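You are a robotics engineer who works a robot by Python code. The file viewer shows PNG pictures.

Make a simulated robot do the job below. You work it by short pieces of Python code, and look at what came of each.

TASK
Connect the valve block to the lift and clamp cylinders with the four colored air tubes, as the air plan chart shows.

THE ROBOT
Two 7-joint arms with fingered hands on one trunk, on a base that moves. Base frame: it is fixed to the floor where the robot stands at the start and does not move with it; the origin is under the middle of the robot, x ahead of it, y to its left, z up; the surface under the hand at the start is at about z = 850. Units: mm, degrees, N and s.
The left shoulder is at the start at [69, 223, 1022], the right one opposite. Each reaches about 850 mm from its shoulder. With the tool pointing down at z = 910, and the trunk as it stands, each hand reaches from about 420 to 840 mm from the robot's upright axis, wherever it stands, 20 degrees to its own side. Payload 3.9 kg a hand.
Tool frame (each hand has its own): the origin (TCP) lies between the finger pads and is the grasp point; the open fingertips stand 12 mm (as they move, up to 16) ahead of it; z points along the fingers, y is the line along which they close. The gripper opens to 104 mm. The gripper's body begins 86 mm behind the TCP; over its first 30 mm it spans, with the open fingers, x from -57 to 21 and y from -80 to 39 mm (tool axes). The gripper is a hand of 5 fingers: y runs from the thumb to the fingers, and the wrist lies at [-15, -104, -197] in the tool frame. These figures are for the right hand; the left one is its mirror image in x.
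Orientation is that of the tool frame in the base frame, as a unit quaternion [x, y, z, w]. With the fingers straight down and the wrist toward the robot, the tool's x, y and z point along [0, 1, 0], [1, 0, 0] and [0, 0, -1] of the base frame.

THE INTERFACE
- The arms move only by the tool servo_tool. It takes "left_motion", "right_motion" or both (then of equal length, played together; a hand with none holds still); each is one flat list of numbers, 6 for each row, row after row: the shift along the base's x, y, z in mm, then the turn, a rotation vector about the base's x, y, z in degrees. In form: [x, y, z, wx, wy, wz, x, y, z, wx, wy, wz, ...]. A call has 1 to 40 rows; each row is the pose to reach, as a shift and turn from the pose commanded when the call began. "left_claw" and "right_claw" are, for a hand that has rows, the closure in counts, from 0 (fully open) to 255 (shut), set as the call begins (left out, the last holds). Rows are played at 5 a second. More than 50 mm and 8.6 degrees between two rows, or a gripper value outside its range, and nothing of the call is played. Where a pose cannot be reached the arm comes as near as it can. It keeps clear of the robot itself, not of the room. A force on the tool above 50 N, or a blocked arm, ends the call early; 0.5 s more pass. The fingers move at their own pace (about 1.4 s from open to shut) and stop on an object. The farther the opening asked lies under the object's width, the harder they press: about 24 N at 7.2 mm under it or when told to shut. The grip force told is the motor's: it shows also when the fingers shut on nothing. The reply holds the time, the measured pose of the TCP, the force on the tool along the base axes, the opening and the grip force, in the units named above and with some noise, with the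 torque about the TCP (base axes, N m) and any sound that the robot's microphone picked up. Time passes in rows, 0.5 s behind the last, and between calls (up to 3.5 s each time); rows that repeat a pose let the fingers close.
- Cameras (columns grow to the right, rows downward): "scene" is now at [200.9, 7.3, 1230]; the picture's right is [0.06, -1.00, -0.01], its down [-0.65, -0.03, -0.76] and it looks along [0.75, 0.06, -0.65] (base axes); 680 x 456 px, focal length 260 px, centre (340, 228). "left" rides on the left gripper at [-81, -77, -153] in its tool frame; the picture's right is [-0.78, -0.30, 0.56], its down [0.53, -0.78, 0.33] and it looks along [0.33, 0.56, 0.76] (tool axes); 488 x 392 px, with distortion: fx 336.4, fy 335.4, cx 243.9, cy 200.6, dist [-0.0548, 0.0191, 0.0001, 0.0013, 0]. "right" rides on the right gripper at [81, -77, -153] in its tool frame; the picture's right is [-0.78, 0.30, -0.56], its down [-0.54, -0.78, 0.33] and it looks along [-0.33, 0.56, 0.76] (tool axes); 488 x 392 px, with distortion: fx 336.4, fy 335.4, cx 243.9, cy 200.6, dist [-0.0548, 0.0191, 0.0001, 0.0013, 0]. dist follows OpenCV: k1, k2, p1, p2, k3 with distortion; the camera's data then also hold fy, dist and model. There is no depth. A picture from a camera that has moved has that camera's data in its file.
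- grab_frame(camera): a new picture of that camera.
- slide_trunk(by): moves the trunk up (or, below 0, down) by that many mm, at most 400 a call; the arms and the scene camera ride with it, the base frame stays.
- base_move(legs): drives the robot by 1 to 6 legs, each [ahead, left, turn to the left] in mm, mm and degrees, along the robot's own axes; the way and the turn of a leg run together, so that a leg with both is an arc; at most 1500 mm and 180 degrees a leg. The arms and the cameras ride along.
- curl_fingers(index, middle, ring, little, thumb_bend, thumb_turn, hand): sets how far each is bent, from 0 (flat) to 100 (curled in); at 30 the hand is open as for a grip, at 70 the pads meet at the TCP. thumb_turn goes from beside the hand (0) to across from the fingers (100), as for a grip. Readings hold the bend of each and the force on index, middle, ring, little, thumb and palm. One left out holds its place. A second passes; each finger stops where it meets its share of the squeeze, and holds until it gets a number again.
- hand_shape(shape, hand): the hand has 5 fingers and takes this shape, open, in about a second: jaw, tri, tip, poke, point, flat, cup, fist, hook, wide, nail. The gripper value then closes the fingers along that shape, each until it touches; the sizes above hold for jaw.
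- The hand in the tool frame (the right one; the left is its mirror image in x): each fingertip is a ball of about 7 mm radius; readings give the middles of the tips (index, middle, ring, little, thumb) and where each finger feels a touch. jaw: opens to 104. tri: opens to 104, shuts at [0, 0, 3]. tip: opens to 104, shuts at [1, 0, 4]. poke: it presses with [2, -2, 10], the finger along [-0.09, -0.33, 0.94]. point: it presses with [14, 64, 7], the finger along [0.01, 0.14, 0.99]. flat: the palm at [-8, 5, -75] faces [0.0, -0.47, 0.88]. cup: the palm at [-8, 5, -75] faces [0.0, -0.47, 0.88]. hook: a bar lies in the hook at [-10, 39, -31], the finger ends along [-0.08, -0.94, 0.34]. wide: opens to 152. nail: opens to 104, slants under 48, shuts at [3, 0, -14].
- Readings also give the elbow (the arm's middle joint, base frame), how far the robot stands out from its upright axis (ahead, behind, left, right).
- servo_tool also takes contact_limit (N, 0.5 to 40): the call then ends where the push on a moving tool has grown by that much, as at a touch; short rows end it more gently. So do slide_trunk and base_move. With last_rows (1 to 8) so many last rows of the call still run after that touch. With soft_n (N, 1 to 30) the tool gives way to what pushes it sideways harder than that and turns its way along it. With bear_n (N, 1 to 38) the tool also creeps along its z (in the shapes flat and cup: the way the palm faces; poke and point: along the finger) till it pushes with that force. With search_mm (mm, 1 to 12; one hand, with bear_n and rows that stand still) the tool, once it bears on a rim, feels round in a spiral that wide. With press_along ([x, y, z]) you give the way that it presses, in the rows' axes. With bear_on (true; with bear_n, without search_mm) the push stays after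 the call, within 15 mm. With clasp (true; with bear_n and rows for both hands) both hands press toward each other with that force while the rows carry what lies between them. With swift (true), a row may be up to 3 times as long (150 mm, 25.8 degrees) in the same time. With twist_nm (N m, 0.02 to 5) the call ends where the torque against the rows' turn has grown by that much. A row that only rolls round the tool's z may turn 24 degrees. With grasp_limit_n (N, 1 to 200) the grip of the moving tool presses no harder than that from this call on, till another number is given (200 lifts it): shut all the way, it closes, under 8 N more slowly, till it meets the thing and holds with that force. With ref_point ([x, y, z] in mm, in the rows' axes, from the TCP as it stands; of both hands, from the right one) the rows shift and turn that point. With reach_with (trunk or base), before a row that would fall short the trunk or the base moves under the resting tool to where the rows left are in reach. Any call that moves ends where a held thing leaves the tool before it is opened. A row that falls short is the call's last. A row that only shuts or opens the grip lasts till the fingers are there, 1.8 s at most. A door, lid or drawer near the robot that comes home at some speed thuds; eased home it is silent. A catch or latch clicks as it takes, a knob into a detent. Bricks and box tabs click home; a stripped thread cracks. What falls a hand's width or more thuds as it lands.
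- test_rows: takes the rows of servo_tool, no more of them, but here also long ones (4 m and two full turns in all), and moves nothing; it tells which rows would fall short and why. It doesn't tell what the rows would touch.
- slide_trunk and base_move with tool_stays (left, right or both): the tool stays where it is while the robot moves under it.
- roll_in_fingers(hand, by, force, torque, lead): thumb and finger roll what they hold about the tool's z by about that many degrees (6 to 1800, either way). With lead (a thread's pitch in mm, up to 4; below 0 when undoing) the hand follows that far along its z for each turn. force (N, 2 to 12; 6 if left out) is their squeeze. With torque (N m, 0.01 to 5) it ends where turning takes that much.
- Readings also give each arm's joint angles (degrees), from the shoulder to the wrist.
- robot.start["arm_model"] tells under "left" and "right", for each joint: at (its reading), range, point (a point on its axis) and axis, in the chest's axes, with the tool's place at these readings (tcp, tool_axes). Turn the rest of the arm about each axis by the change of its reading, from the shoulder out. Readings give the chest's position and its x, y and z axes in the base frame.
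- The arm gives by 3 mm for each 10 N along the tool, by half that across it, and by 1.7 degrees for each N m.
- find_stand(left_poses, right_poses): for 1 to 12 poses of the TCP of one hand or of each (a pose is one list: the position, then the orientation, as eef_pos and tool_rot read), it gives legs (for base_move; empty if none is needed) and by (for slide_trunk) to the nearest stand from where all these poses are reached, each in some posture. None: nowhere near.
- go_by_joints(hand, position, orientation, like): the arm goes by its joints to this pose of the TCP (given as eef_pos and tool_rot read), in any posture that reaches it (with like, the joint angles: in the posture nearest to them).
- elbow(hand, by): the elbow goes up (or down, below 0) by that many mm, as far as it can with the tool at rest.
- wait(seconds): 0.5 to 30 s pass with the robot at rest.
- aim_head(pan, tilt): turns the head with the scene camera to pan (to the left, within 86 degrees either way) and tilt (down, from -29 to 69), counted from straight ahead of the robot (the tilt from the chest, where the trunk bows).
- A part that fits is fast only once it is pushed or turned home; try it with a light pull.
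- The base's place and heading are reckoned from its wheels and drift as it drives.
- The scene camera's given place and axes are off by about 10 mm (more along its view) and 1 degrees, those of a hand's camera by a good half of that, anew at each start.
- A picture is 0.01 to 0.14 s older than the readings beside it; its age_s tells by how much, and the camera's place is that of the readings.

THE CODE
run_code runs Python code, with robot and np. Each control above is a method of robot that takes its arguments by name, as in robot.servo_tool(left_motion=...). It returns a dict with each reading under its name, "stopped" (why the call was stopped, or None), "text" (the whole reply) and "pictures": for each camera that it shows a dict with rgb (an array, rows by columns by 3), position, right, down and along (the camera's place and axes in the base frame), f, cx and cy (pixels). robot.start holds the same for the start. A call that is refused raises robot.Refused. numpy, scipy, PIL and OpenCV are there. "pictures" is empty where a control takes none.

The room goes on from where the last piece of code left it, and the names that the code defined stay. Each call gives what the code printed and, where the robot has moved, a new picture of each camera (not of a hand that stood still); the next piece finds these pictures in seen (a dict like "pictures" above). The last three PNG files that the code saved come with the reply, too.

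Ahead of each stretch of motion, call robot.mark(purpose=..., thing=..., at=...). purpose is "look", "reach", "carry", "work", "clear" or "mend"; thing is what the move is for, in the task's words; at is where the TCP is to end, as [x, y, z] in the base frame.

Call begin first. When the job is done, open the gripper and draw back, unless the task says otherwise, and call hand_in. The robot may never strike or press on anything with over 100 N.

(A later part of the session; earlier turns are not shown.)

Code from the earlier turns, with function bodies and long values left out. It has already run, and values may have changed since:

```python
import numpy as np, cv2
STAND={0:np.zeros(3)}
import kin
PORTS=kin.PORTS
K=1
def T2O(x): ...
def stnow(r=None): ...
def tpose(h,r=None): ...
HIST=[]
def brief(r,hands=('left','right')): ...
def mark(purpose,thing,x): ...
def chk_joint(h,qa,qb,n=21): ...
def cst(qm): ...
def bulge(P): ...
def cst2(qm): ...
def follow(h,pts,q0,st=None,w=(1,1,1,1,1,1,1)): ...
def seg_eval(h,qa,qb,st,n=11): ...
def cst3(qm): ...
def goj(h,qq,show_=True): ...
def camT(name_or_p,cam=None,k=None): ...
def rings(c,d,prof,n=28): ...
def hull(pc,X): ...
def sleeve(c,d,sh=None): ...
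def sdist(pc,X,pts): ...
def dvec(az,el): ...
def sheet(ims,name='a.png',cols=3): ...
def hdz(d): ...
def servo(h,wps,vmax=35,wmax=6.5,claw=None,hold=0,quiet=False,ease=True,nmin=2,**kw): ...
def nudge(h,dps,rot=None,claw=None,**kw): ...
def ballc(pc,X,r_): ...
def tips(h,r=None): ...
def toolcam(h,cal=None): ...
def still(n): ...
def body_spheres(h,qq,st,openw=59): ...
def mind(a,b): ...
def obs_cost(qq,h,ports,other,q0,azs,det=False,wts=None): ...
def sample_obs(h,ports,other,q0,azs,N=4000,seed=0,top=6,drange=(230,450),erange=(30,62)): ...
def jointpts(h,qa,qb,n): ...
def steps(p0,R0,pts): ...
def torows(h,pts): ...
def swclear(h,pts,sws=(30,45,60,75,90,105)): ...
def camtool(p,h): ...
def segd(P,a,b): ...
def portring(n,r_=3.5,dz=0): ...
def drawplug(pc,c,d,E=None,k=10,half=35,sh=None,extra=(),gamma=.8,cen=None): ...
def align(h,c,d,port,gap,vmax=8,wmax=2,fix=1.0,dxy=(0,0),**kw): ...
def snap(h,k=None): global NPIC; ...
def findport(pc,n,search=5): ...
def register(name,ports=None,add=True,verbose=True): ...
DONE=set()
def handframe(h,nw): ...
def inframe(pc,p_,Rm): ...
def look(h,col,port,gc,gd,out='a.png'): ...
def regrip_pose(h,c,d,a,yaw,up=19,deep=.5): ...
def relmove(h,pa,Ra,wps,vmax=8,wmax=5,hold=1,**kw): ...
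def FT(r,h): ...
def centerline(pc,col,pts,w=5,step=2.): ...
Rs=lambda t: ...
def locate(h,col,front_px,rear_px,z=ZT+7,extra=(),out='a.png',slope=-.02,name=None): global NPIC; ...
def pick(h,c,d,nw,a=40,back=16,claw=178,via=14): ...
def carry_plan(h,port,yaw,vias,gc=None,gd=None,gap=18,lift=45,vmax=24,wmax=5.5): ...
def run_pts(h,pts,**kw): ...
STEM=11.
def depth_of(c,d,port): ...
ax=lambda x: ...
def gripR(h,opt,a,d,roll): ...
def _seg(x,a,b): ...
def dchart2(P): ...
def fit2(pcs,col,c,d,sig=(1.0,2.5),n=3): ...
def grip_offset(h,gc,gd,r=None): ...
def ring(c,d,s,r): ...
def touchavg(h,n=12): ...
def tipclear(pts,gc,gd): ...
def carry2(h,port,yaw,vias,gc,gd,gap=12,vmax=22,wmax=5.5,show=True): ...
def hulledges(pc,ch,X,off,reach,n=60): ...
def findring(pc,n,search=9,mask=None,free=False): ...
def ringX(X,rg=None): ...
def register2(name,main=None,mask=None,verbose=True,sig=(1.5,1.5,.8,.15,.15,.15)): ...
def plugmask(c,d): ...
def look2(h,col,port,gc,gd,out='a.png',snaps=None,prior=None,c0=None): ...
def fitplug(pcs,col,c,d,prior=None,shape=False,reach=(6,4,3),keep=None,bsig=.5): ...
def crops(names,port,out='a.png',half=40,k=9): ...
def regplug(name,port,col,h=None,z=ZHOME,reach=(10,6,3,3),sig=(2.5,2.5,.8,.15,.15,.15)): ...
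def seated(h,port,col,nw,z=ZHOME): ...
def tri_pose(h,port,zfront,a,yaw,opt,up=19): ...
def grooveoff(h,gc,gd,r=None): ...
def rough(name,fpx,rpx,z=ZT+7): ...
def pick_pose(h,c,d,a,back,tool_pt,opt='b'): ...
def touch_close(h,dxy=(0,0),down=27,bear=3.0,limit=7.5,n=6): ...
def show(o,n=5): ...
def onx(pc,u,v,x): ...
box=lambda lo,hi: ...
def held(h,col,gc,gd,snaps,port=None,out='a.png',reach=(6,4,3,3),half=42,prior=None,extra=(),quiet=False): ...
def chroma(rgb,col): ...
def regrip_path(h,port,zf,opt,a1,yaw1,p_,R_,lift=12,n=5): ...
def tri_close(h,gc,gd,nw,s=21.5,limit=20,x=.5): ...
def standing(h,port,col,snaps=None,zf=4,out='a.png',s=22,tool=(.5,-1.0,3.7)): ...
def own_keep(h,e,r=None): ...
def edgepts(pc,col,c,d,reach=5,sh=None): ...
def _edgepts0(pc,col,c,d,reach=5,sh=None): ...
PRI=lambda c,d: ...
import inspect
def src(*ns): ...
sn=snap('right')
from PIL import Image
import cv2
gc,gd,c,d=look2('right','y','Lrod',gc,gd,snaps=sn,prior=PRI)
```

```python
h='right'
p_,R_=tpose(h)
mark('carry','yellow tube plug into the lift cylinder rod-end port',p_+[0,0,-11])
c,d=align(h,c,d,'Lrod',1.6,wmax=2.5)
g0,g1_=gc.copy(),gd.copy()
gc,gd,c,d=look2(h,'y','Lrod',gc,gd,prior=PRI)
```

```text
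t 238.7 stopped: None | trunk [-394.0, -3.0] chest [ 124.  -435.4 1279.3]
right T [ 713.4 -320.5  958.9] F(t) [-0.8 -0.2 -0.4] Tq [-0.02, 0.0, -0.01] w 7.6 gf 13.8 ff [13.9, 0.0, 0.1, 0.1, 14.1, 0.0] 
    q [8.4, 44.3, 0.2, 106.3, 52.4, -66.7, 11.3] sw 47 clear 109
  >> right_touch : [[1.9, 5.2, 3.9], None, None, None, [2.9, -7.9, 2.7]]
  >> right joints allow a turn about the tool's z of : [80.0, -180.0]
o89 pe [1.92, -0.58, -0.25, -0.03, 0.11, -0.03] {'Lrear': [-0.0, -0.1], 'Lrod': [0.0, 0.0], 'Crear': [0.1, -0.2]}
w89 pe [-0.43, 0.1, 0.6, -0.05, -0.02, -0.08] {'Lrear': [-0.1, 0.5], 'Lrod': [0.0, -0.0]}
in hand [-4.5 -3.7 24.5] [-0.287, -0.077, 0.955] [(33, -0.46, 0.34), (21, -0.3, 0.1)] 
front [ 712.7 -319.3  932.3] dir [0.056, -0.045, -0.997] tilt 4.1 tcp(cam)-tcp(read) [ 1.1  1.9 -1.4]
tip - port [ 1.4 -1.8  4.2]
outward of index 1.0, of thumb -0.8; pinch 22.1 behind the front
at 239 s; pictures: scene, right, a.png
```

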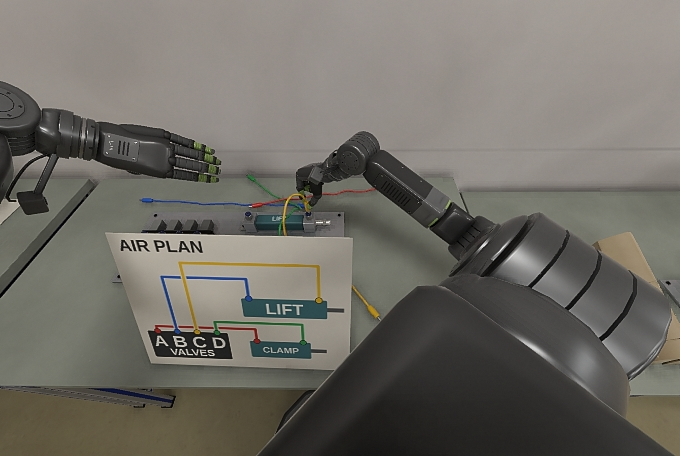

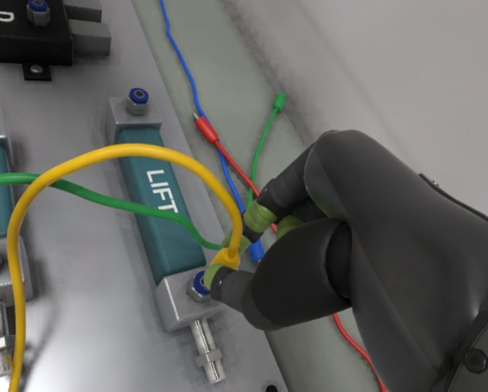

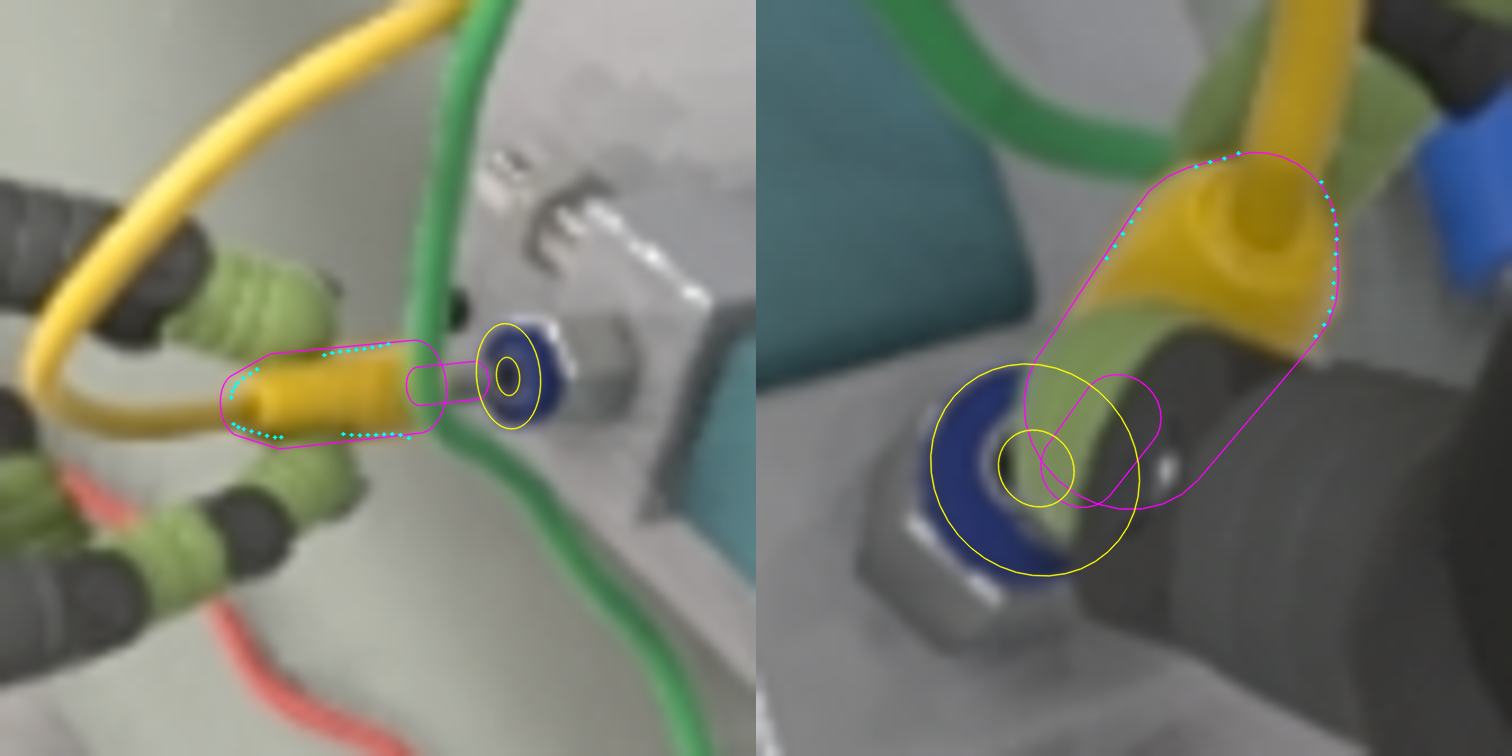

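```python
for sn_ in (('o87','w87'),('o88','w88'),('o89','w89')):
    p_,R_=handframe(h,sn_[1])
    for nm,(a,b) in dict(old=(np.array([-3.6,-3.7,26.1]),np.array([-.231,-.079,.97])),new=(gc,gd)).items():
        print(sn_[0],nm,'tip-port',(p_+R_@(a+STEM*b)-PORTS['Lrod']).round(2),'dir',(R_@b).round(3),'tcp',p_)
gc2,gd2,c2,d2=held(h,'y',gc,gd,[('o88','w88'),('o89','w89')],'Lrod',out='b.png',prior=PRI,reach=(4,3,3))
crops(['o88','o89','w88','w89'],'Lrod',out='a.png',half=30,k=12)
print(camT('o89')['position'],camT('w89')['position'])
print(tips(h))
```

```text
o87 old tip-port [-0.3 -1.5 -0.1] dir [-0.  -0.1 -1. ] tcp [ 714.7 -316.3  954.3]
o87 new tip-port [ 1.1 -2.6  1.4] dir [ 0.  -0.1 -1. ] tcp [ 714.7 -316.3  954.3]
o88 old tip-port [-0.3 -1.5 -0.1] dir [-0.  -0.1 -1. ] tcp [ 714.7 -316.3  954.3]
o88 new tip-port [ 1.1 -2.6  1.4] dir [ 0.  -0.1 -1. ] tcp [ 714.7 -316.3  954.3]
o89 old tip-port [ 0.  -0.5  2.9] dir [ 0. -0. -1.] tcp [ 714.5 -318.6  957.5]
o89 new tip-port [ 1.4 -1.8  4.2] dir [ 0.1 -0.  -1. ] tcp [ 714.5 -318.6  957.5]
in hand [-4.2 -3.9 25.4] [-0.261, -0.088, 0.961] [(29, -0.44, 0.11), (25, -0.26, 0.18), (32, -0.45, 0.23), (21, -0.24, 0.2)] 
front [ 712.2 -319.1  931.5] dir [0.029, -0.036, -0.999] tilt 2.6 tcp(cam)-tcp(read) [ 1.1  1.9 -1.4]
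tip - port [ 0.6 -1.5  3.4]
[ 480.7  -12.6 1197.5] [ 624.1 -363.6 1122.9]
[[ 718.1 -312.1  955.8]
 [ 725.8 -340.4 1014.1]
 [ 737.7 -352.9 1017.2]
 [ 745.6 -363.  1018.2]
 [ 702.4 -327.6  955.7]]
at 239 s; pictures: b.png
```

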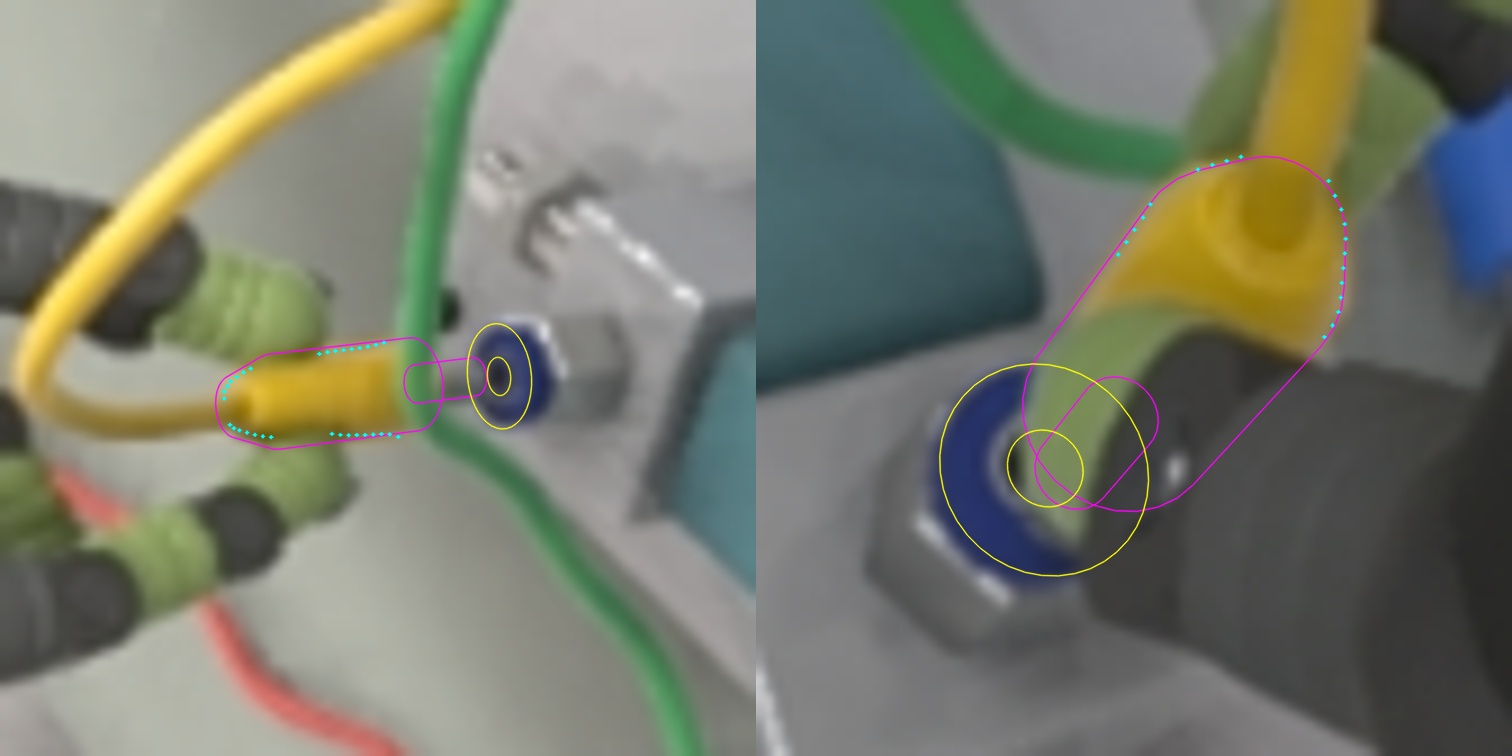

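```python
gc,gd=np.array([-3.7,-3.75,26.0]),np.array([-.236,-.08,.968]);gd/=np.linalg.norm(gd)
r=nudge(h,[[-.1,.5,-1],[-.1,.7,-2],[-.1,.7,-3.5],[-.1,.7,-5],[-.1,.7,-6.5],[-.1,.7,-8],[-.1,.7,-9.5],[-.1,.7,-11]],contact_limit=3.5)
g0,g1_=gc.copy(),gd.copy()
gc,gd,c,d=look2(h,'y','Lrod',gc,gd,prior=PRI)
```

```text
t 240.8 stopped: stopped in row 8 (right hand): the force on the tool changed by as much as was asked; the commanded pose now lies on the row's line, as far along as the tool got | trunk [-394.0, -3.0] chest [ 124.1 -435.5 1279.3]
right T [ 712.6 -318.1  953.8] F(t) [-0.  -0.3 -0.9] Tq [0.0, 0.02, -0.01] w 7.6 gf 13.9 ff [13.5, 0.1, 0.0, 0.0, 14.2, 0.0] 
    q [7.9, 43.9, 0.2, 105.7, 52.5, -65.7, 10.8] sw 47 clear 110
  >> right_touch : [[0.7, 4.8, 4.2], None, None, None, [1.7, -8.3, 2.3]]
  >> right joints allow a turn about the tool's z of : [80.0, -180.0]
  >> stopped in row 8 (right hand) : the force on the tool changed by as much as was asked; the commanded pose now lies on the row's line, as far along as the tool got
o90 pe [1.88, -0.48, -0.31, -0.0, 0.1, -0.02] {'Lrear': [0.0, -0.0], 'Lrod': [-0.0, 0.0], 'Crear': [0.1, -0.1]}
w90 pe [0.05, -1.35, 2.16, -0.02, 0.02, -0.07] {'Lrear': [-0.1, 0.8], 'Lrod': [0.0, -0.0]}
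in hand [-3.9 -4.2 26.3] [-0.229, -0.093, 0.969] [(35, -0.4, 0.17), (23, -0.09, 0.28)] 
front [ 711.5 -317.6  925. ] dir [-0.001, -0.009, -1.0] tilt 0.5 tcp(cam)-tcp(read) [ 1.9  0.6 -2. ]
tip - port [-0.4  0.3 -3.1]
outward of index 1.2, of thumb -0.7; pinch 23.7 behind the front
at 241 s; pictures: scene, right, a.png
```

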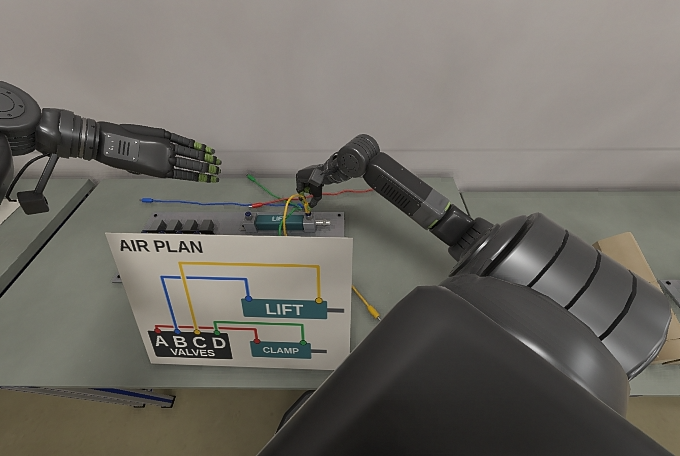

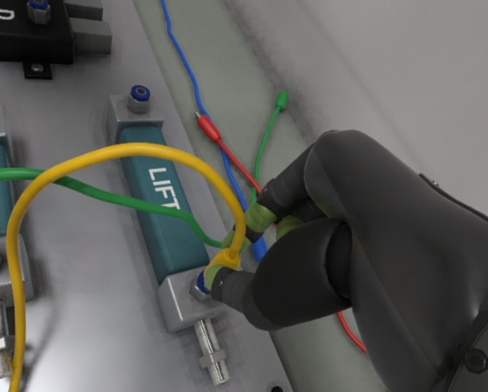

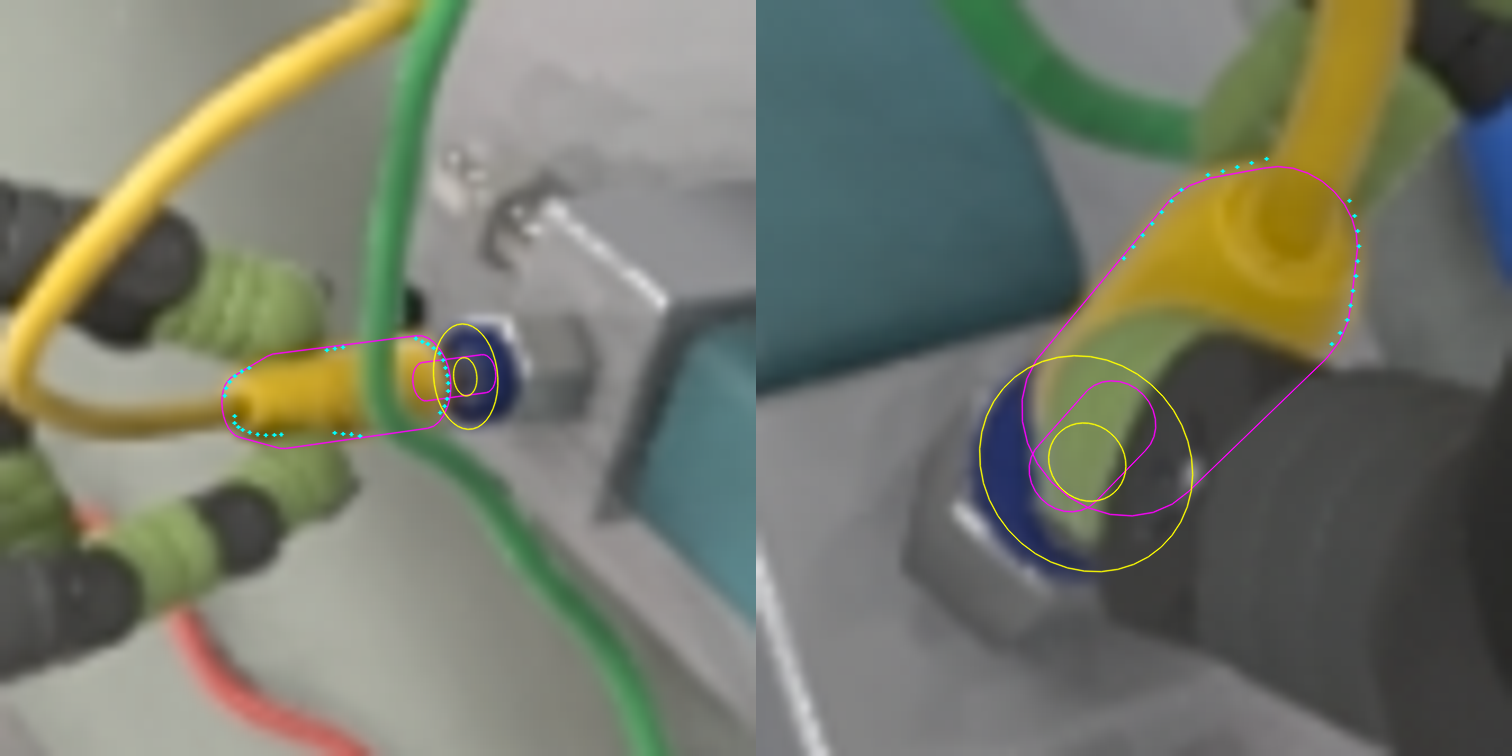

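```python
p_,R_=tpose(h)
mark('work','press the yellow plug home in the lift cylinder rod-end port',p_+[0,0,-9])
r=nudge(h,[[0,0,-z] for z in (2,4,6,8,10,12,14,15)],claw=255,grasp_limit_n=200)
print(r['right_fingertips'][0],r['right_fingertips'][4])
g0,g1_=gc.copy(),gd.copy()
gc,gd,c,d=look2(h,'y','Lrod',gc,gd,prior=PRI)
```

```text
t 242.6 stopped: None | trunk [-394.0, -3.0] chest [ 122.2 -436.3 1278.8]
right T [ 712.9 -320.2  948.7] F(t) [-2.1 -1.7 11.1] Tq [-0.08, 0.08, -0.01] w 6.5 gf 23.4 ff [23.4, 0.1, 0.0, 0.1, 26.0, 0.0] 
    q [7.5, 43.5, 0.0, 104.8, 52.3, -64.4, 9.9] sw 47 clear 110
  >> right_touch : [[0.6, 4.7, 3.2], None, None, None, [2.9, -8.4, 2.6]]
  >> right joints allow a turn about the tool's z of : [80.0, -180.0]
[1.0, 9.2, 4.2] [3.3, -12.7, 2.9]
!! main port not found in o91
!! main port not found in w91
o91 pe [0.57, -0.22, -0.18, 0.01, 0.04, 0.01] {'Lrear': [-0.1, 0.0], 'Crear': [0.1, -0.1]}
!! main port not found in o91
w91 pe [0.37, -0.77, -0.04, 0.04, 0.02, 0.02] {'Lrear': [0.0, -0.1]}
!! main port not found in w91
in hand [-3.7 -3.3 25.6] [-0.231, -0.103, 0.968] [(34, -0.46, 0.2), (27, -0.31, 0.13)] 
front [ 712.1 -317.4  920.2] dir [-0.001, -0.01, -1.0] tilt 0.6 tcp(cam)-tcp(read) [ 1.4  1.9 -2.5]
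tip - port [ 0.1  0.5 -7.9]
outward of index 1.4, of thumb -0.4; pinch 22.8 behind the front
at 243 s; pictures: scene, right, a.png
```

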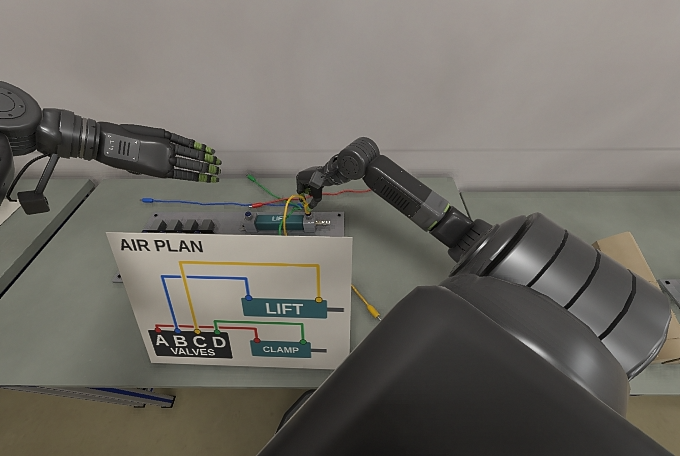

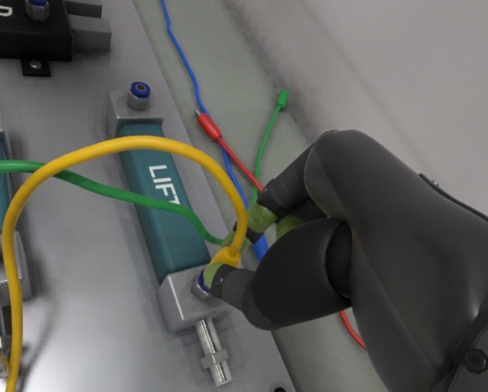

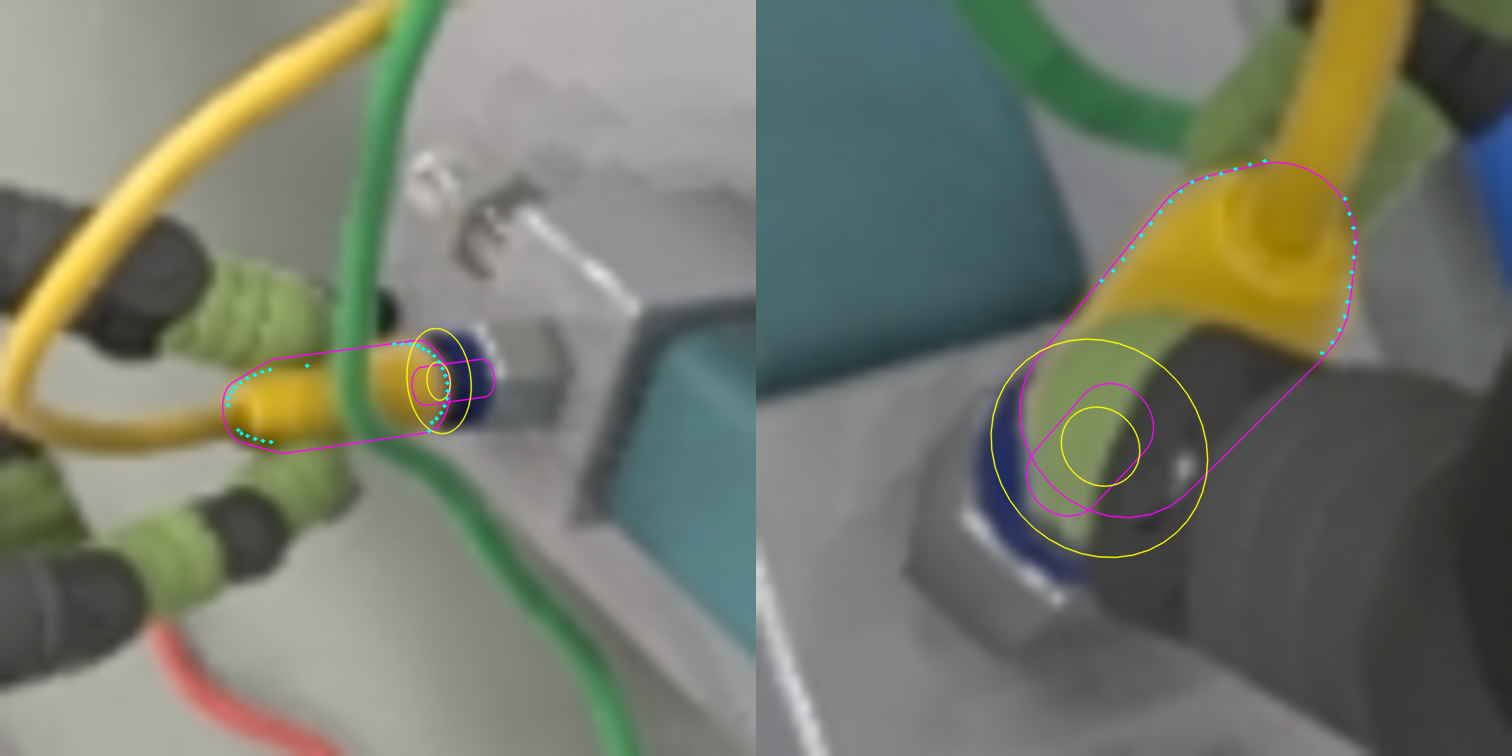

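```python
r=nudge(h,[[0,0,-z] for z in (2,4,6,8,10,11,12,12.5,13,13,13,13)])
print(r['right_fingertips'][0],r['right_fingertips'][4], FT(r,h))
sn=snap(h)
gc,gd,im=seated(h,'Lrod','y',sn[1]); im2=regplug(sn[0],'Lrod','y')
sheet([im2,im],'a.png')
```

```text
t 245.0 stopped: None | trunk [-394.0, -3.0] chest [ 121.2 -436.3 1278.9]
right T [ 714.5 -319.3  941.8] F(t) [-2.  -3.6 23. ] Tq [-0.03, 0.08, 0.01] w 6.9 gf 24.2 ff [25.1, 0.1, 0.0, 0.0, 29.2, 0.1] 
    q [6.8, 43.1, 0.0, 104.1, 52.2, -62.8, 9.1] sw 47 clear 110
  >> left_mean force : [0.0, 0.02, 0.0]
  >> right_mean force : [0.05, -4.07, 22.74]
  >> right_touch : [[1.5, 5.1, 2.3], None, None, None, [2.9, -7.7, 2.5]]
  >> right joints allow a turn about the tool's z of : [90.0, -170.0]
  >> heard : snap
[1.0, 9.2, 4.2] [4.0, -12.4, 2.9] [-1.6 -3.7 22.7]
w92 pe [-0.49, 0.84, 0.02, -0.01, -0.0, -0.0, -0.38] 29 0.13
in hand [-3.2 -2.8 24.3] [-0.225, -0.104, 0.969] pinch pt [ 0.6 -1.   7.9]
outward of index 1.4, of thumb -1.1; pinch 21.5 behind the front
o92 pe [0.63, -0.98, -0.07, 0.04, 0.02, -0.02, -0.73] 44 0.13
at 245 s; pictures: scene, right, a.png
```

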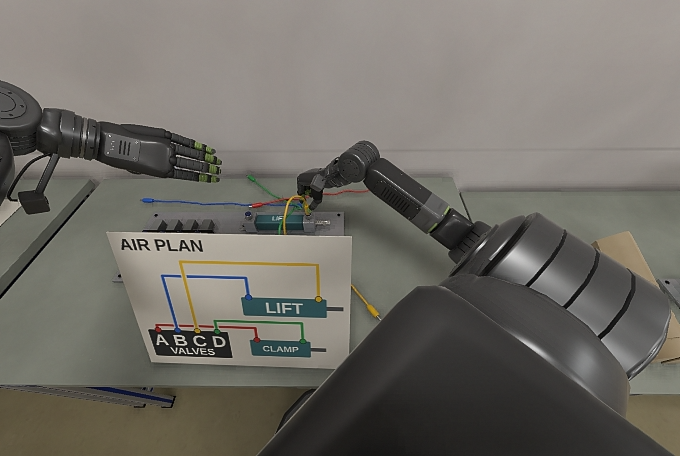

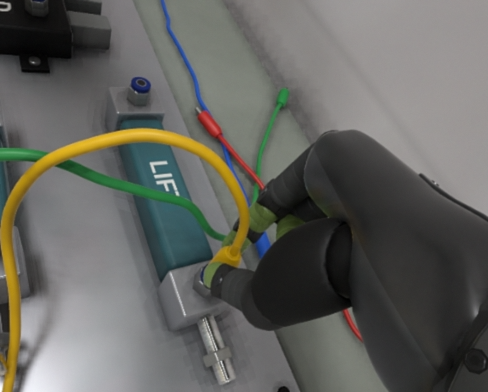

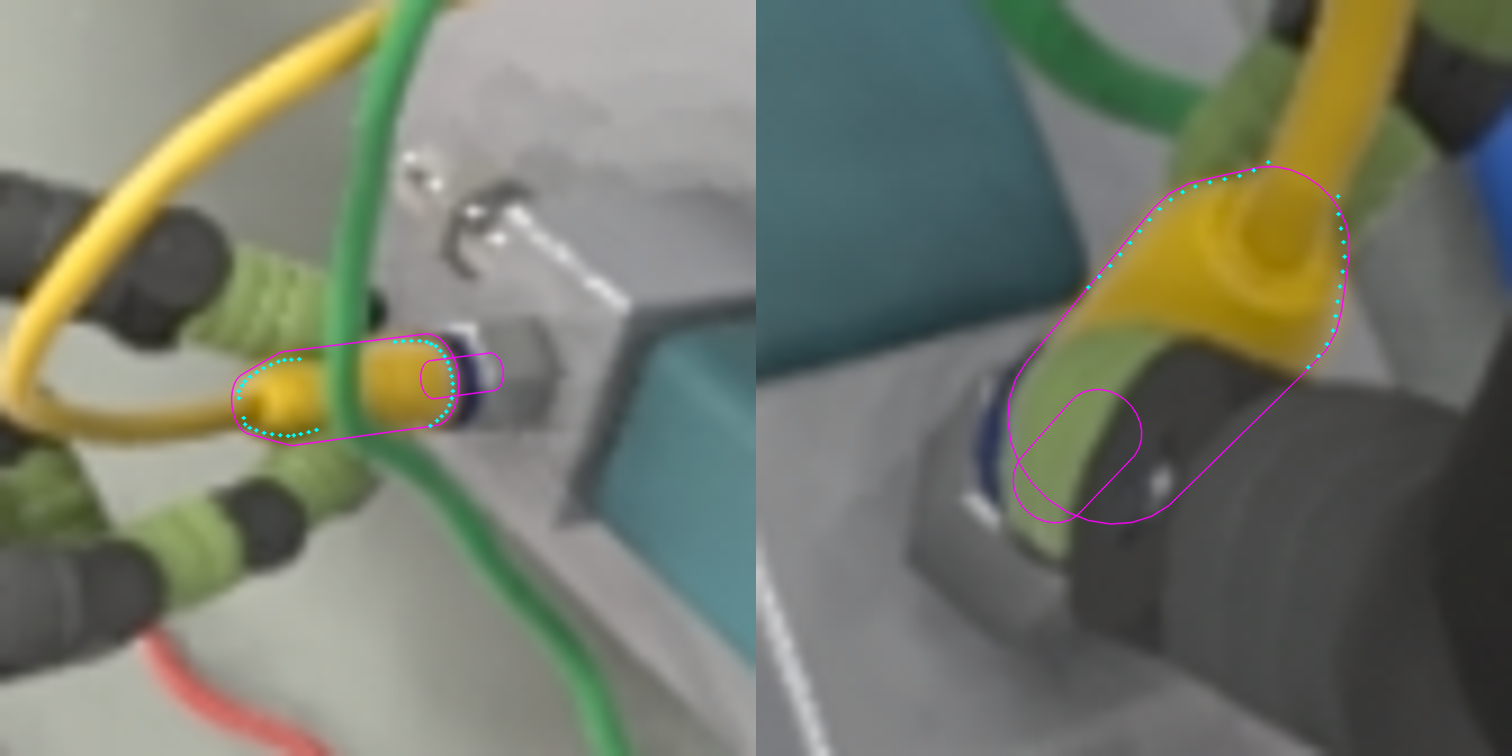

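```python
p_,R_=tpose(h)
mark('work','check the yellow plug with a light pull',p_+[0,0,6])
r=nudge(h,[[0,0,z] for z in (4,8,12,16,19,22,24,26,26,26)],claw=255,grasp_limit_n=16)
print(r['right_fingertips'][0],r['right_fingertips'][4], FT(r,h))
sn=snap(h)
gc_,gd_,im=seated(h,'Lrod','y',sn[1]); im2=regplug(sn[0],'Lrod','y')
sheet([im2,im],'a.png')
```

```text
t 248.0 stopped: None | trunk [-394.0, -3.0] chest [ 123.5 -435.9 1279.5]
right T [ 713.5 -318.7  955.5] F(t) [-0.2  0.8  1.9] Tq [-0.01, 0.01, -0.03] w 5.8 gf 15.7 ff [15.2, 0.1, 0.0, 0.1, 15.1, 0.1] 
    q [7.8, 44.0, 0.0, 105.9, 52.4, -65.5, 11.0] sw 47 clear 109
  >> left_mean force : [-0.22, -0.06, 0.17]
  >> right_mean force : [0.09, -0.6, -0.6]
  >> right_touch : [[2.5, 6.2, 3.9], None, None, None, [3.4, -8.3, 3.0]]
  >> right joints allow a turn about the tool's z of : [80.0, -180.0]
  >> heard : pop
[3.1, 10.2, 4.6] [3.4, -12.7, 3.0] [-0.2 -0.6 -0.6]
w93 pe [-1.04, 4.36, 0.05, -0.0, -0.04, 0.04, -0.3] 30 0.23
in hand [-5.8  1.  32.8] [-0.224, -0.087, 0.971] pinch pt [-2.   2.5 16.3]
outward of index -1.4, of thumb -1.2; pinch 30.0 behind the front
o93 pe [7.01, -0.89, -0.01, 0.03, 0.06, -0.03, -0.8] 49 0.25
at 248 s; pictures: scene, right, a.png
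```

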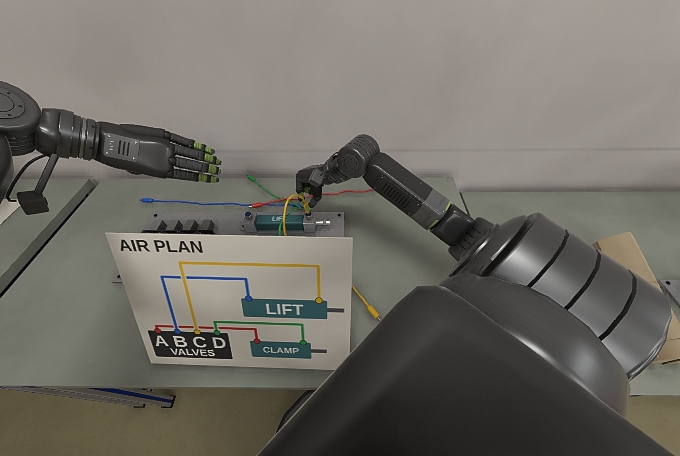

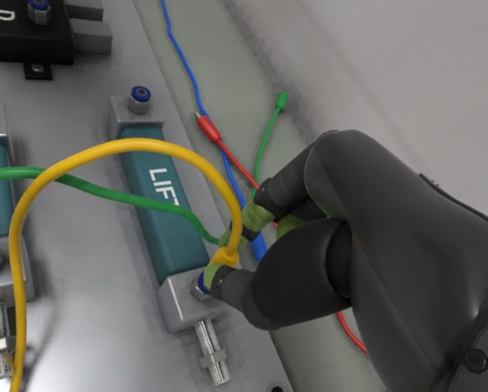

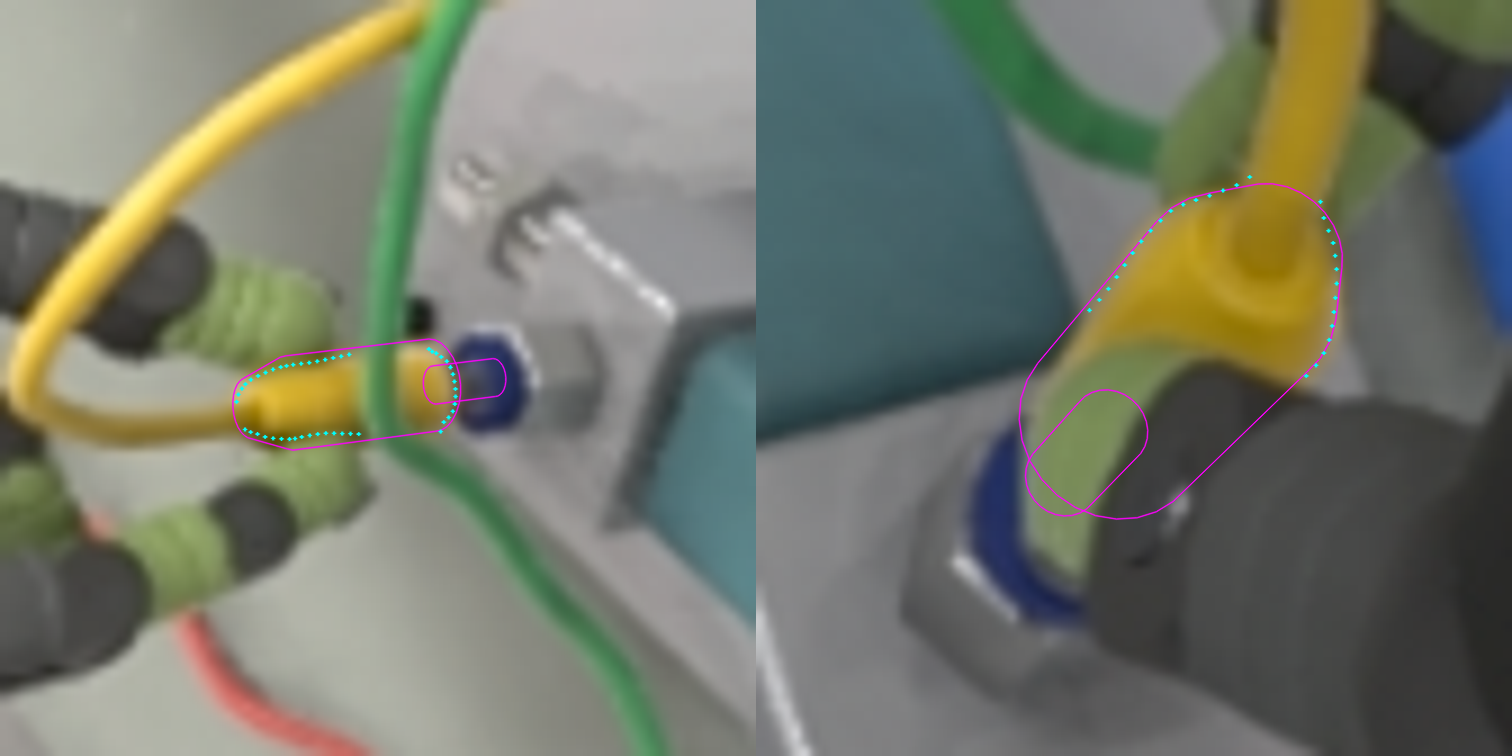

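```python
for i,r_ in enumerate(HIST):
    hd=r_.get('heard'); f=np.array(r_['right_ft_force']); mf=r_.get('right_mean force')
    if hd or abs(f[2])>4 or (r_['stopped'] and 'force' in r_['stopped']):
        print(i,r_['time_s'],'z %.1f'%r_['right_eef_pos'][2],'Fz',f[2],mf and mf[2],'gf',r_['right_gripper_force'],'w',r_['right_gripper_width'],r_['right_shape'],'heard',hd,'|',(r_['stopped'] or '')[:60])
```

```text
4 27.5 z 861.1 Fz 2.0 None gf 0.0 w 35.7 tip heard None | stopped in row 7 (right hand): the force on the tool changed
9 42.1 z 942.8 Fz -1.8 None gf 19.4 w 8.0 tip heard None | stopped in row 8 (right hand): the force on the tool changed
10 44.1 z 938.5 Fz 9.9 8.8 gf 24.1 w 7.9 tip heard None | 
11 45.9 z 935.4 Fz 17.2 17.62 gf 23.9 w 8.5 tip heard None | 
12 47.8 z 929.1 Fz 20.9 20.07 gf 23.6 w 8.5 tip heard snap | 
13 50.6 z 940.6 Fz 2.4 0.18 gf 16.7 w 9.0 tip heard pop | 
16 56.5 z 939.8 Fz -1.4 None gf 23.1 w 8.3 tip heard None | stopped in row 9 (right hand): the force on the tool changed
17 59.3 z 925.3 Fz 21.4 20.55 gf 24.2 w 7.8 tip heard None | 
23 70.8 z 939.5 Fz 15.6 16.19 gf 24.6 w 6.3 tip heard snap | 
27 76.4 z 945.8 Fz -4.2 -4.09 gf 24.2 w 2.7 tip heard None | 
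28 77.3 z 950.1 Fz -4.3 -3.65 gf 24.1 w 2.7 tip heard None | 
29 78.2 z 950.4 Fz -0.1 -2.32 gf 24.1 w 2.7 tip heard pop | 
39 106.1 z 863.1 Fz -0.2 None gf 0.1 w 31.9 tip heard None | stopped in row 5 (right hand): the force on the tool changed
40 108.6 z 861.6 Fz 4.3 2.54 gf 24.2 w 10.0 tip heard None | 
43 120.6 z 944.7 Fz -0.1 None gf 16.4 w 10.2 tip heard None | stopped in row 7 (right hand): the force on the tool changed
45 123.8 z 944.7 Fz -0.4 None gf 19.1 w 8.6 tip heard None | stopped in row 5 (right hand): the force on the tool changed
54 145.3 z 945.4 Fz -1.3 None gf 8.6 w 8.9 tip heard None | stopped in row 8 (right hand): the force on the tool changed
55 147.5 z 944.7 Fz -0.1 None gf 13.9 w 8.6 tip heard None | stopped in row 9 (right hand): the force on the tool changed
58 152.9 z 941.3 Fz 15.8 None gf 24.0 w 5.7 tip heard None | 
59 154.4 z 935.2 Fz 18.6 18.36 gf 23.9 w 5.6 tip heard snap | 
60 155.7 z 927.7 Fz 18.8 18.56 gf 24.1 w 5.7 tip heard None | 
64 163.8 z 939.7 Fz -5.9 -5.51 gf 15.0 w 6.1 tip heard None | 
68 169.5 z 944.7 Fz -9.9 -10.64 gf 17.9 w 0.5 tri heard None | 
69 171.4 z 940.9 Fz 14.8 14.53 gf 18.0 w 0.9 tri heard None | 
74 188.8 z 849.3 Fz 0.1 None gf 0.1 w 31.3 nail heard None | stopped in row 10 (right hand): the force on the tool change
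79 203.6 z 942.1 Fz 0.2 None gf 11.7 w 6.4 nail heard None | stopped in row 7 (right hand): the force on the tool changed
81 207.9 z 933.4 Fz 5.2 4.56 gf 16.3 w 5.3 nail heard None | 
86 221.2 z 943.0 Fz 20.0 15.51 gf 19.8 w 6.4 tri heard None | 
90 228.1 z 948.8 Fz 14.9 14.61 gf 24.1 w 6.5 tip heard None | 
91 229.4 z 942.9 Fz 21.4 20.4 gf 24.0 w 6.5 tip heard snap | 
94 233.4 z 956.5 Fz -0.6 -0.19 gf 16.0 w 7.2 tip heard pop | 
96 237.4 z 956.6 Fz -0.7 None gf 14.0 w 7.6 tip heard None | stopped in row 6 (right hand): the force on the tool changed
98 240.8 z 953.8 Fz -0.9 None gf 13.9 w 7.6 tip heard None | stopped in row 8 (right hand): the force on the tool changed
99 242.6 z 948.7 Fz 11.1 None gf 23.4 w 6.5 tip heard None | 
100 245.0 z 941.8 Fz 23.0 22.74 gf 24.2 w 6.9 tip heard snap | 
101 248.0 z 955.5 Fz 1.9 -0.6 gf 15.7 w 5.8 tip heard pop |
at 248 s; pictures: none, as the robot has not moved
```

```python
for i in list(range(10,15))+list(range(22,31))+list(range(58,72))+list(range(89,102)):
    r_=HIST[i];hd=r_.get('heard'); f=np.array(r_['right_ft_force']); mf=r_.get('right_mean force')
    print(i,r_['time_s'],'z %.1f'%r_['right_eef_pos'][2],'F',f,mf and mf[2],'gf',r_['right_gripper_force'],'w',r_['right_gripper_width'],r_['right_shape'],'heard',hd,'|',(r_['stopped'] or '')[:30])
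print(HIST[-1]['text'])
```

```text
10 44.1 z 938.5 F [-0.4 -0.8  9.9] 8.8 gf 24.1 w 7.9 tip heard None | 
11 45.9 z 935.4 F [ 0.2 -3.9 17.2] 17.62 gf 23.9 w 8.5 tip heard None | 
12 47.8 z 929.1 F [ 2.   1.1 20.9] 20.07 gf 23.6 w 8.5 tip heard snap | 
13 50.6 z 940.6 F [1.2 1.4 2.4] 0.18 gf 16.7 w 9.0 tip heard pop | 
14 52.9 z 947.6 F [ 0.6 -0.7  0.2] None gf 11.1 w 8.9 tip heard None | 
22 69.2 z 946.9 F [ 1.3 -1.4  0. ] 0.02 gf 24.1 w 6.2 tip heard None | 
23 70.8 z 939.5 F [ 0.  -4.  15.6] 16.19 gf 24.6 w 6.3 tip heard snap | 
24 72.1 z 939.3 F [-1.1 -2.8  3.4] 2.7 gf 23.9 w 6.4 tip heard None | 
25 73.9 z 941.0 F [-1.2 -1.   0.1] -0.18 gf 23.7 w 3.6 tip heard None | 
26 75.5 z 944.4 F [-1.1 -1.6 -3.1] -4.07 gf 24.0 w 2.7 tip heard None | 
27 76.4 z 945.8 F [-1.  -2.8 -4.2] -4.09 gf 24.2 w 2.7 tip heard None | 
28 77.3 z 950.1 F [ 0.1 -2.5 -4.3] -3.65 gf 24.1 w 2.7 tip heard None | 
29 78.2 z 950.4 F [-0.1 -1.  -0.1] -2.32 gf 24.1 w 2.7 tip heard pop | 
30 79.0 z 958.3 F [-0.4  0.1  0. ] None gf 24.1 w 2.4 tip heard None | 
58 152.9 z 941.3 F [-2.2 -0.5 15.8] None gf 24.0 w 5.7 tip heard None | 
59 154.4 z 935.2 F [-1.7  3.  18.6] 18.36 gf 23.9 w 5.6 tip heard snap | 
60 155.7 z 927.7 F [-3.2  3.  18.8] 18.56 gf 24.1 w 5.7 tip heard None | 
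61 157.4 z 932.0 F [-4.3  5.5 -0.4] -0.06 gf 15.3 w 4.8 tip heard None | 
62 160.7 z 938.2 F [-0.5 -1.1 -0.1] None gf 0.1 w 21.3 tip heard None | 
63 161.2 z 937.5 F [0.7 0.2 0.4] None gf 0.1 w 21.2 tip heard None | 
64 163.8 z 939.7 F [ 2.5 -5.5 -5.9] -5.51 gf 15.0 w 6.1 tip heard None | 
65 164.7 z 943.3 F [-0.1 -0.2 -0.1] None gf 0.0 w 98.4 tri heard None | 
66 166.7 z 940.3 F [0.  0.4 0.5] None gf 0.0 w 29.1 tri heard None | 
67 168.0 z 941.2 F [-0.8 -1.1  0.4] 0.34 gf 12.5 w 3.4 tri heard None | 
68 169.5 z 944.7 F [-1.2 -0.3 -9.9] -10.64 gf 17.9 w 0.5 tri heard None | 
69 171.4 z 940.9 F [ 3.4 -1.2 14.8] 14.53 gf 18.0 w 0.9 tri heard None | 
70 173.4 z 1028.1 F [ 0.6  0.2 -0.5] None gf 0.0 w 46.3 tri heard None | 
71 174.3 z 1027.9 F [ 0.  -0.3  0.8] None gf 0.2 w 92.0 nail heard None | 
89 225.0 z 951.1 F [0.3 0.  0. ] 0.13 gf 0.0 w 25.3 tip heard None | 
90 228.1 z 948.8 F [-0.1 -0.6 14.9] 14.61 gf 24.1 w 6.5 tip heard None | 
91 229.4 z 942.9 F [ 0.9 -2.9 21.4] 20.4 gf 24.0 w 6.5 tip heard snap | 
92 230.7 z 944.3 F [1.7 1.1 2.7] None gf 23.3 w 6.5 tip heard None | 
93 232.1 z 945.8 F [ 1.4  2.4 -0.6] -0.34 gf 16.6 w 6.3 tip heard None | 
94 233.4 z 956.5 F [ 0.8  0.2 -0.6] -0.19 gf 16.0 w 7.2 tip heard pop | 
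95 235.8 z 960.9 F [0.2 0.  0.8] None gf 10.1 w 7.6 tip heard None | 
96 237.4 z 956.6 F [-0.4  0.2 -0.7] None gf 14.0 w 7.6 tip heard None | stopped in row 6 (right hand):
97 238.7 z 958.9 F [-0.6 -0.5 -0.4] None gf 13.8 w 7.6 tip heard None | 
98 240.8 z 953.8 F [ 0.1 -0.3 -0.9] None gf 13.9 w 7.6 tip heard None | stopped in row 8 (right hand):
99 242.6 z 948.7 F [-1.2 -2.4 11.1] None gf 23.4 w 6.5 tip heard None | 
100 245.0 z 941.8 F [-0.3 -4.1 23. ] 22.74 gf 24.2 w 6.9 tip heard snap | 
101 248.0 z 955.5 F [-0.5  0.7  1.9] -0.6 gf 15.7 w 5.8 tip heard pop | 
time_s: 248.0
left_eef_pos: [613.6, 159.4, 1136.3]
left_tool_rot: [0.927, 0.094, 0.357, -0.071]
left_ft_force: [0.6, 0.1, 1.0]
left_mean force: [-0.22, -0.06, 0.17]
left_ft_torque: [-0.02, -0.01, -0.02]
left_gripper_width: 103.5
left_gripper_force: 0.1
left_shape: jaw
left_bend: [30.0, 30.0, 30.0, 30.0, 30.0, 97.0]
left_finger forces: [0.1, 0.0, 0.1, 0.0, 0.0, 0.1]
left_fingertips: [[-6.2, 58.3, 4.0], [10.9, 58.9, 4.1], [27.7, 60.6, -0.2], [43.3, 56.5, -19.0], [0.4, -58.7, 1.4]]
left_joint angles: [79.0, -0.7, -57.5, 48.0, 103.4, -79.0, -119.7]
left_elbow: [221.1, 66.9, 1229.1]
right_eef_pos: [776.3, 6.3, 955.5]
right_tool_rot: [0.134, 0.984, 0.059, -0.106]
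right_ft_force: [-0.5, 0.7, 1.9]
right_mean force: [0.09, -0.6, -0.6]
right_ft_torque: [-0.01, 0.01, -0.03]
right_gripper_width: 5.8
right_gripper_force: 15.7
right_shape: tip
right_bend: [67.0, 100.0, 100.0, 100.0, 66.0, 100.0]
right_finger forces: [15.2, 0.1, 0.0, 0.1, 15.1, 0.1]
right_fingertips: [[3.1, 10.2, 4.6], [-8.6, -1.9, -57.7], [-25.7, -4.5, -66.1], [-37.4, -6.7, -70.1], [3.4, -12.7, 3.0]]
right_touch: [[2.5, 6.2, 3.9], -, -, -, [3.4, -8.3, 3.0]]
right_joint angles: [7.8, 44.0, 0.0, 105.9, 52.4, -65.5, 11.0]
right_elbow: [735.4, -411.6, 1046.7]
right joints allow a turn about the tool's z of: [80.0, -180.0]
trunk travel left (down, up): [-394.0, -3.0]
robot x, y, heading: [296.6, -314.7, 69.8]
stands out: [625.0, 297.0, 285.0, 526.0]
chest position: [286.3, -342.6, 1279.5]
chest axes: [[0.3451, 0.9386, -0.0015], [-0.9386, 0.3451, 0.0018], [0.0023, 0.0008, 1.0]]
head pan, tilt: [-45.0, 52.0]
heard: pop
at 248 s; pictures: none, as the robot has not moved
```

```python
p_,R_=tpose(h)
mark('mend','lift the freed yellow plug clear and set it into the port again',p_+[0,0,5])
r=nudge(h,[[0,0,z] for z in (4,10,17,23,26,26,22,16,11,7,5,5)],claw=255,grasp_limit_n=14)
gc,gd=np.array([-3.2,-3.5,24.3]),np.array([-.229,-.095,.969]);gd/=np.linalg.norm(gd)
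g0,g1_=gc.copy(),gd.copy()
gc,gd,c,d=look2(h,'y','Lrod',gc,gd,prior=PRI)
```

```text
t 250.9 stopped: None | trunk [-394.0, -3.0] chest [ 123.7 -435.9 1279.5]
right T [ 712.8 -320.2  958.4] F(t) [ 0.4  1.2 -0.3] Tq [-0.03, 0.0, -0.01] w 6.1 gf 12.6 ff [11.9, 0.0, 0.0, 0.1, 11.8, 0.1] 
    q [7.9, 44.5, 0.2, 106.2, 52.8, -65.9, 11.3] sw 48 clear 110
  >> right_touch : [[1.2, 6.3, 4.2], None, None, None, [4.4, -8.7, 3.1]]
  >> right joints allow a turn about the tool's z of : [80.0, -180.0]
o94 pe [0.62, -1.06, -0.46, -0.0, 0.04, -0.04] {'Lrear': [-0.1, 0.1], 'Lrod': [-0.0, 0.0], 'Crear': [0.2, -0.4]}
w94 pe [-0.47, -1.16, 1.74, -0.02, 0.01, -0.05] {'Lrear': [-0.0, 0.7], 'Lrod': [-0.0, -0.0]}
in hand [-3.  -4.3 26.9] [-0.224, -0.096, 0.97] [(41, -0.5, 0.14), (19, -0.0, 0.47)] 
front [ 710.5 -317.6  929. ] dir [-0.006, -0.007, -1.0] tilt 0.5 tcp(cam)-tcp(read) [ 1.3  2.  -2.3]
tip - port [-1.5  0.4  0.9]
outward of index 1.8, of thumb -1.2; pinch 24.1 behind the front
at 251 s; pictures: scene, right, a.png
```

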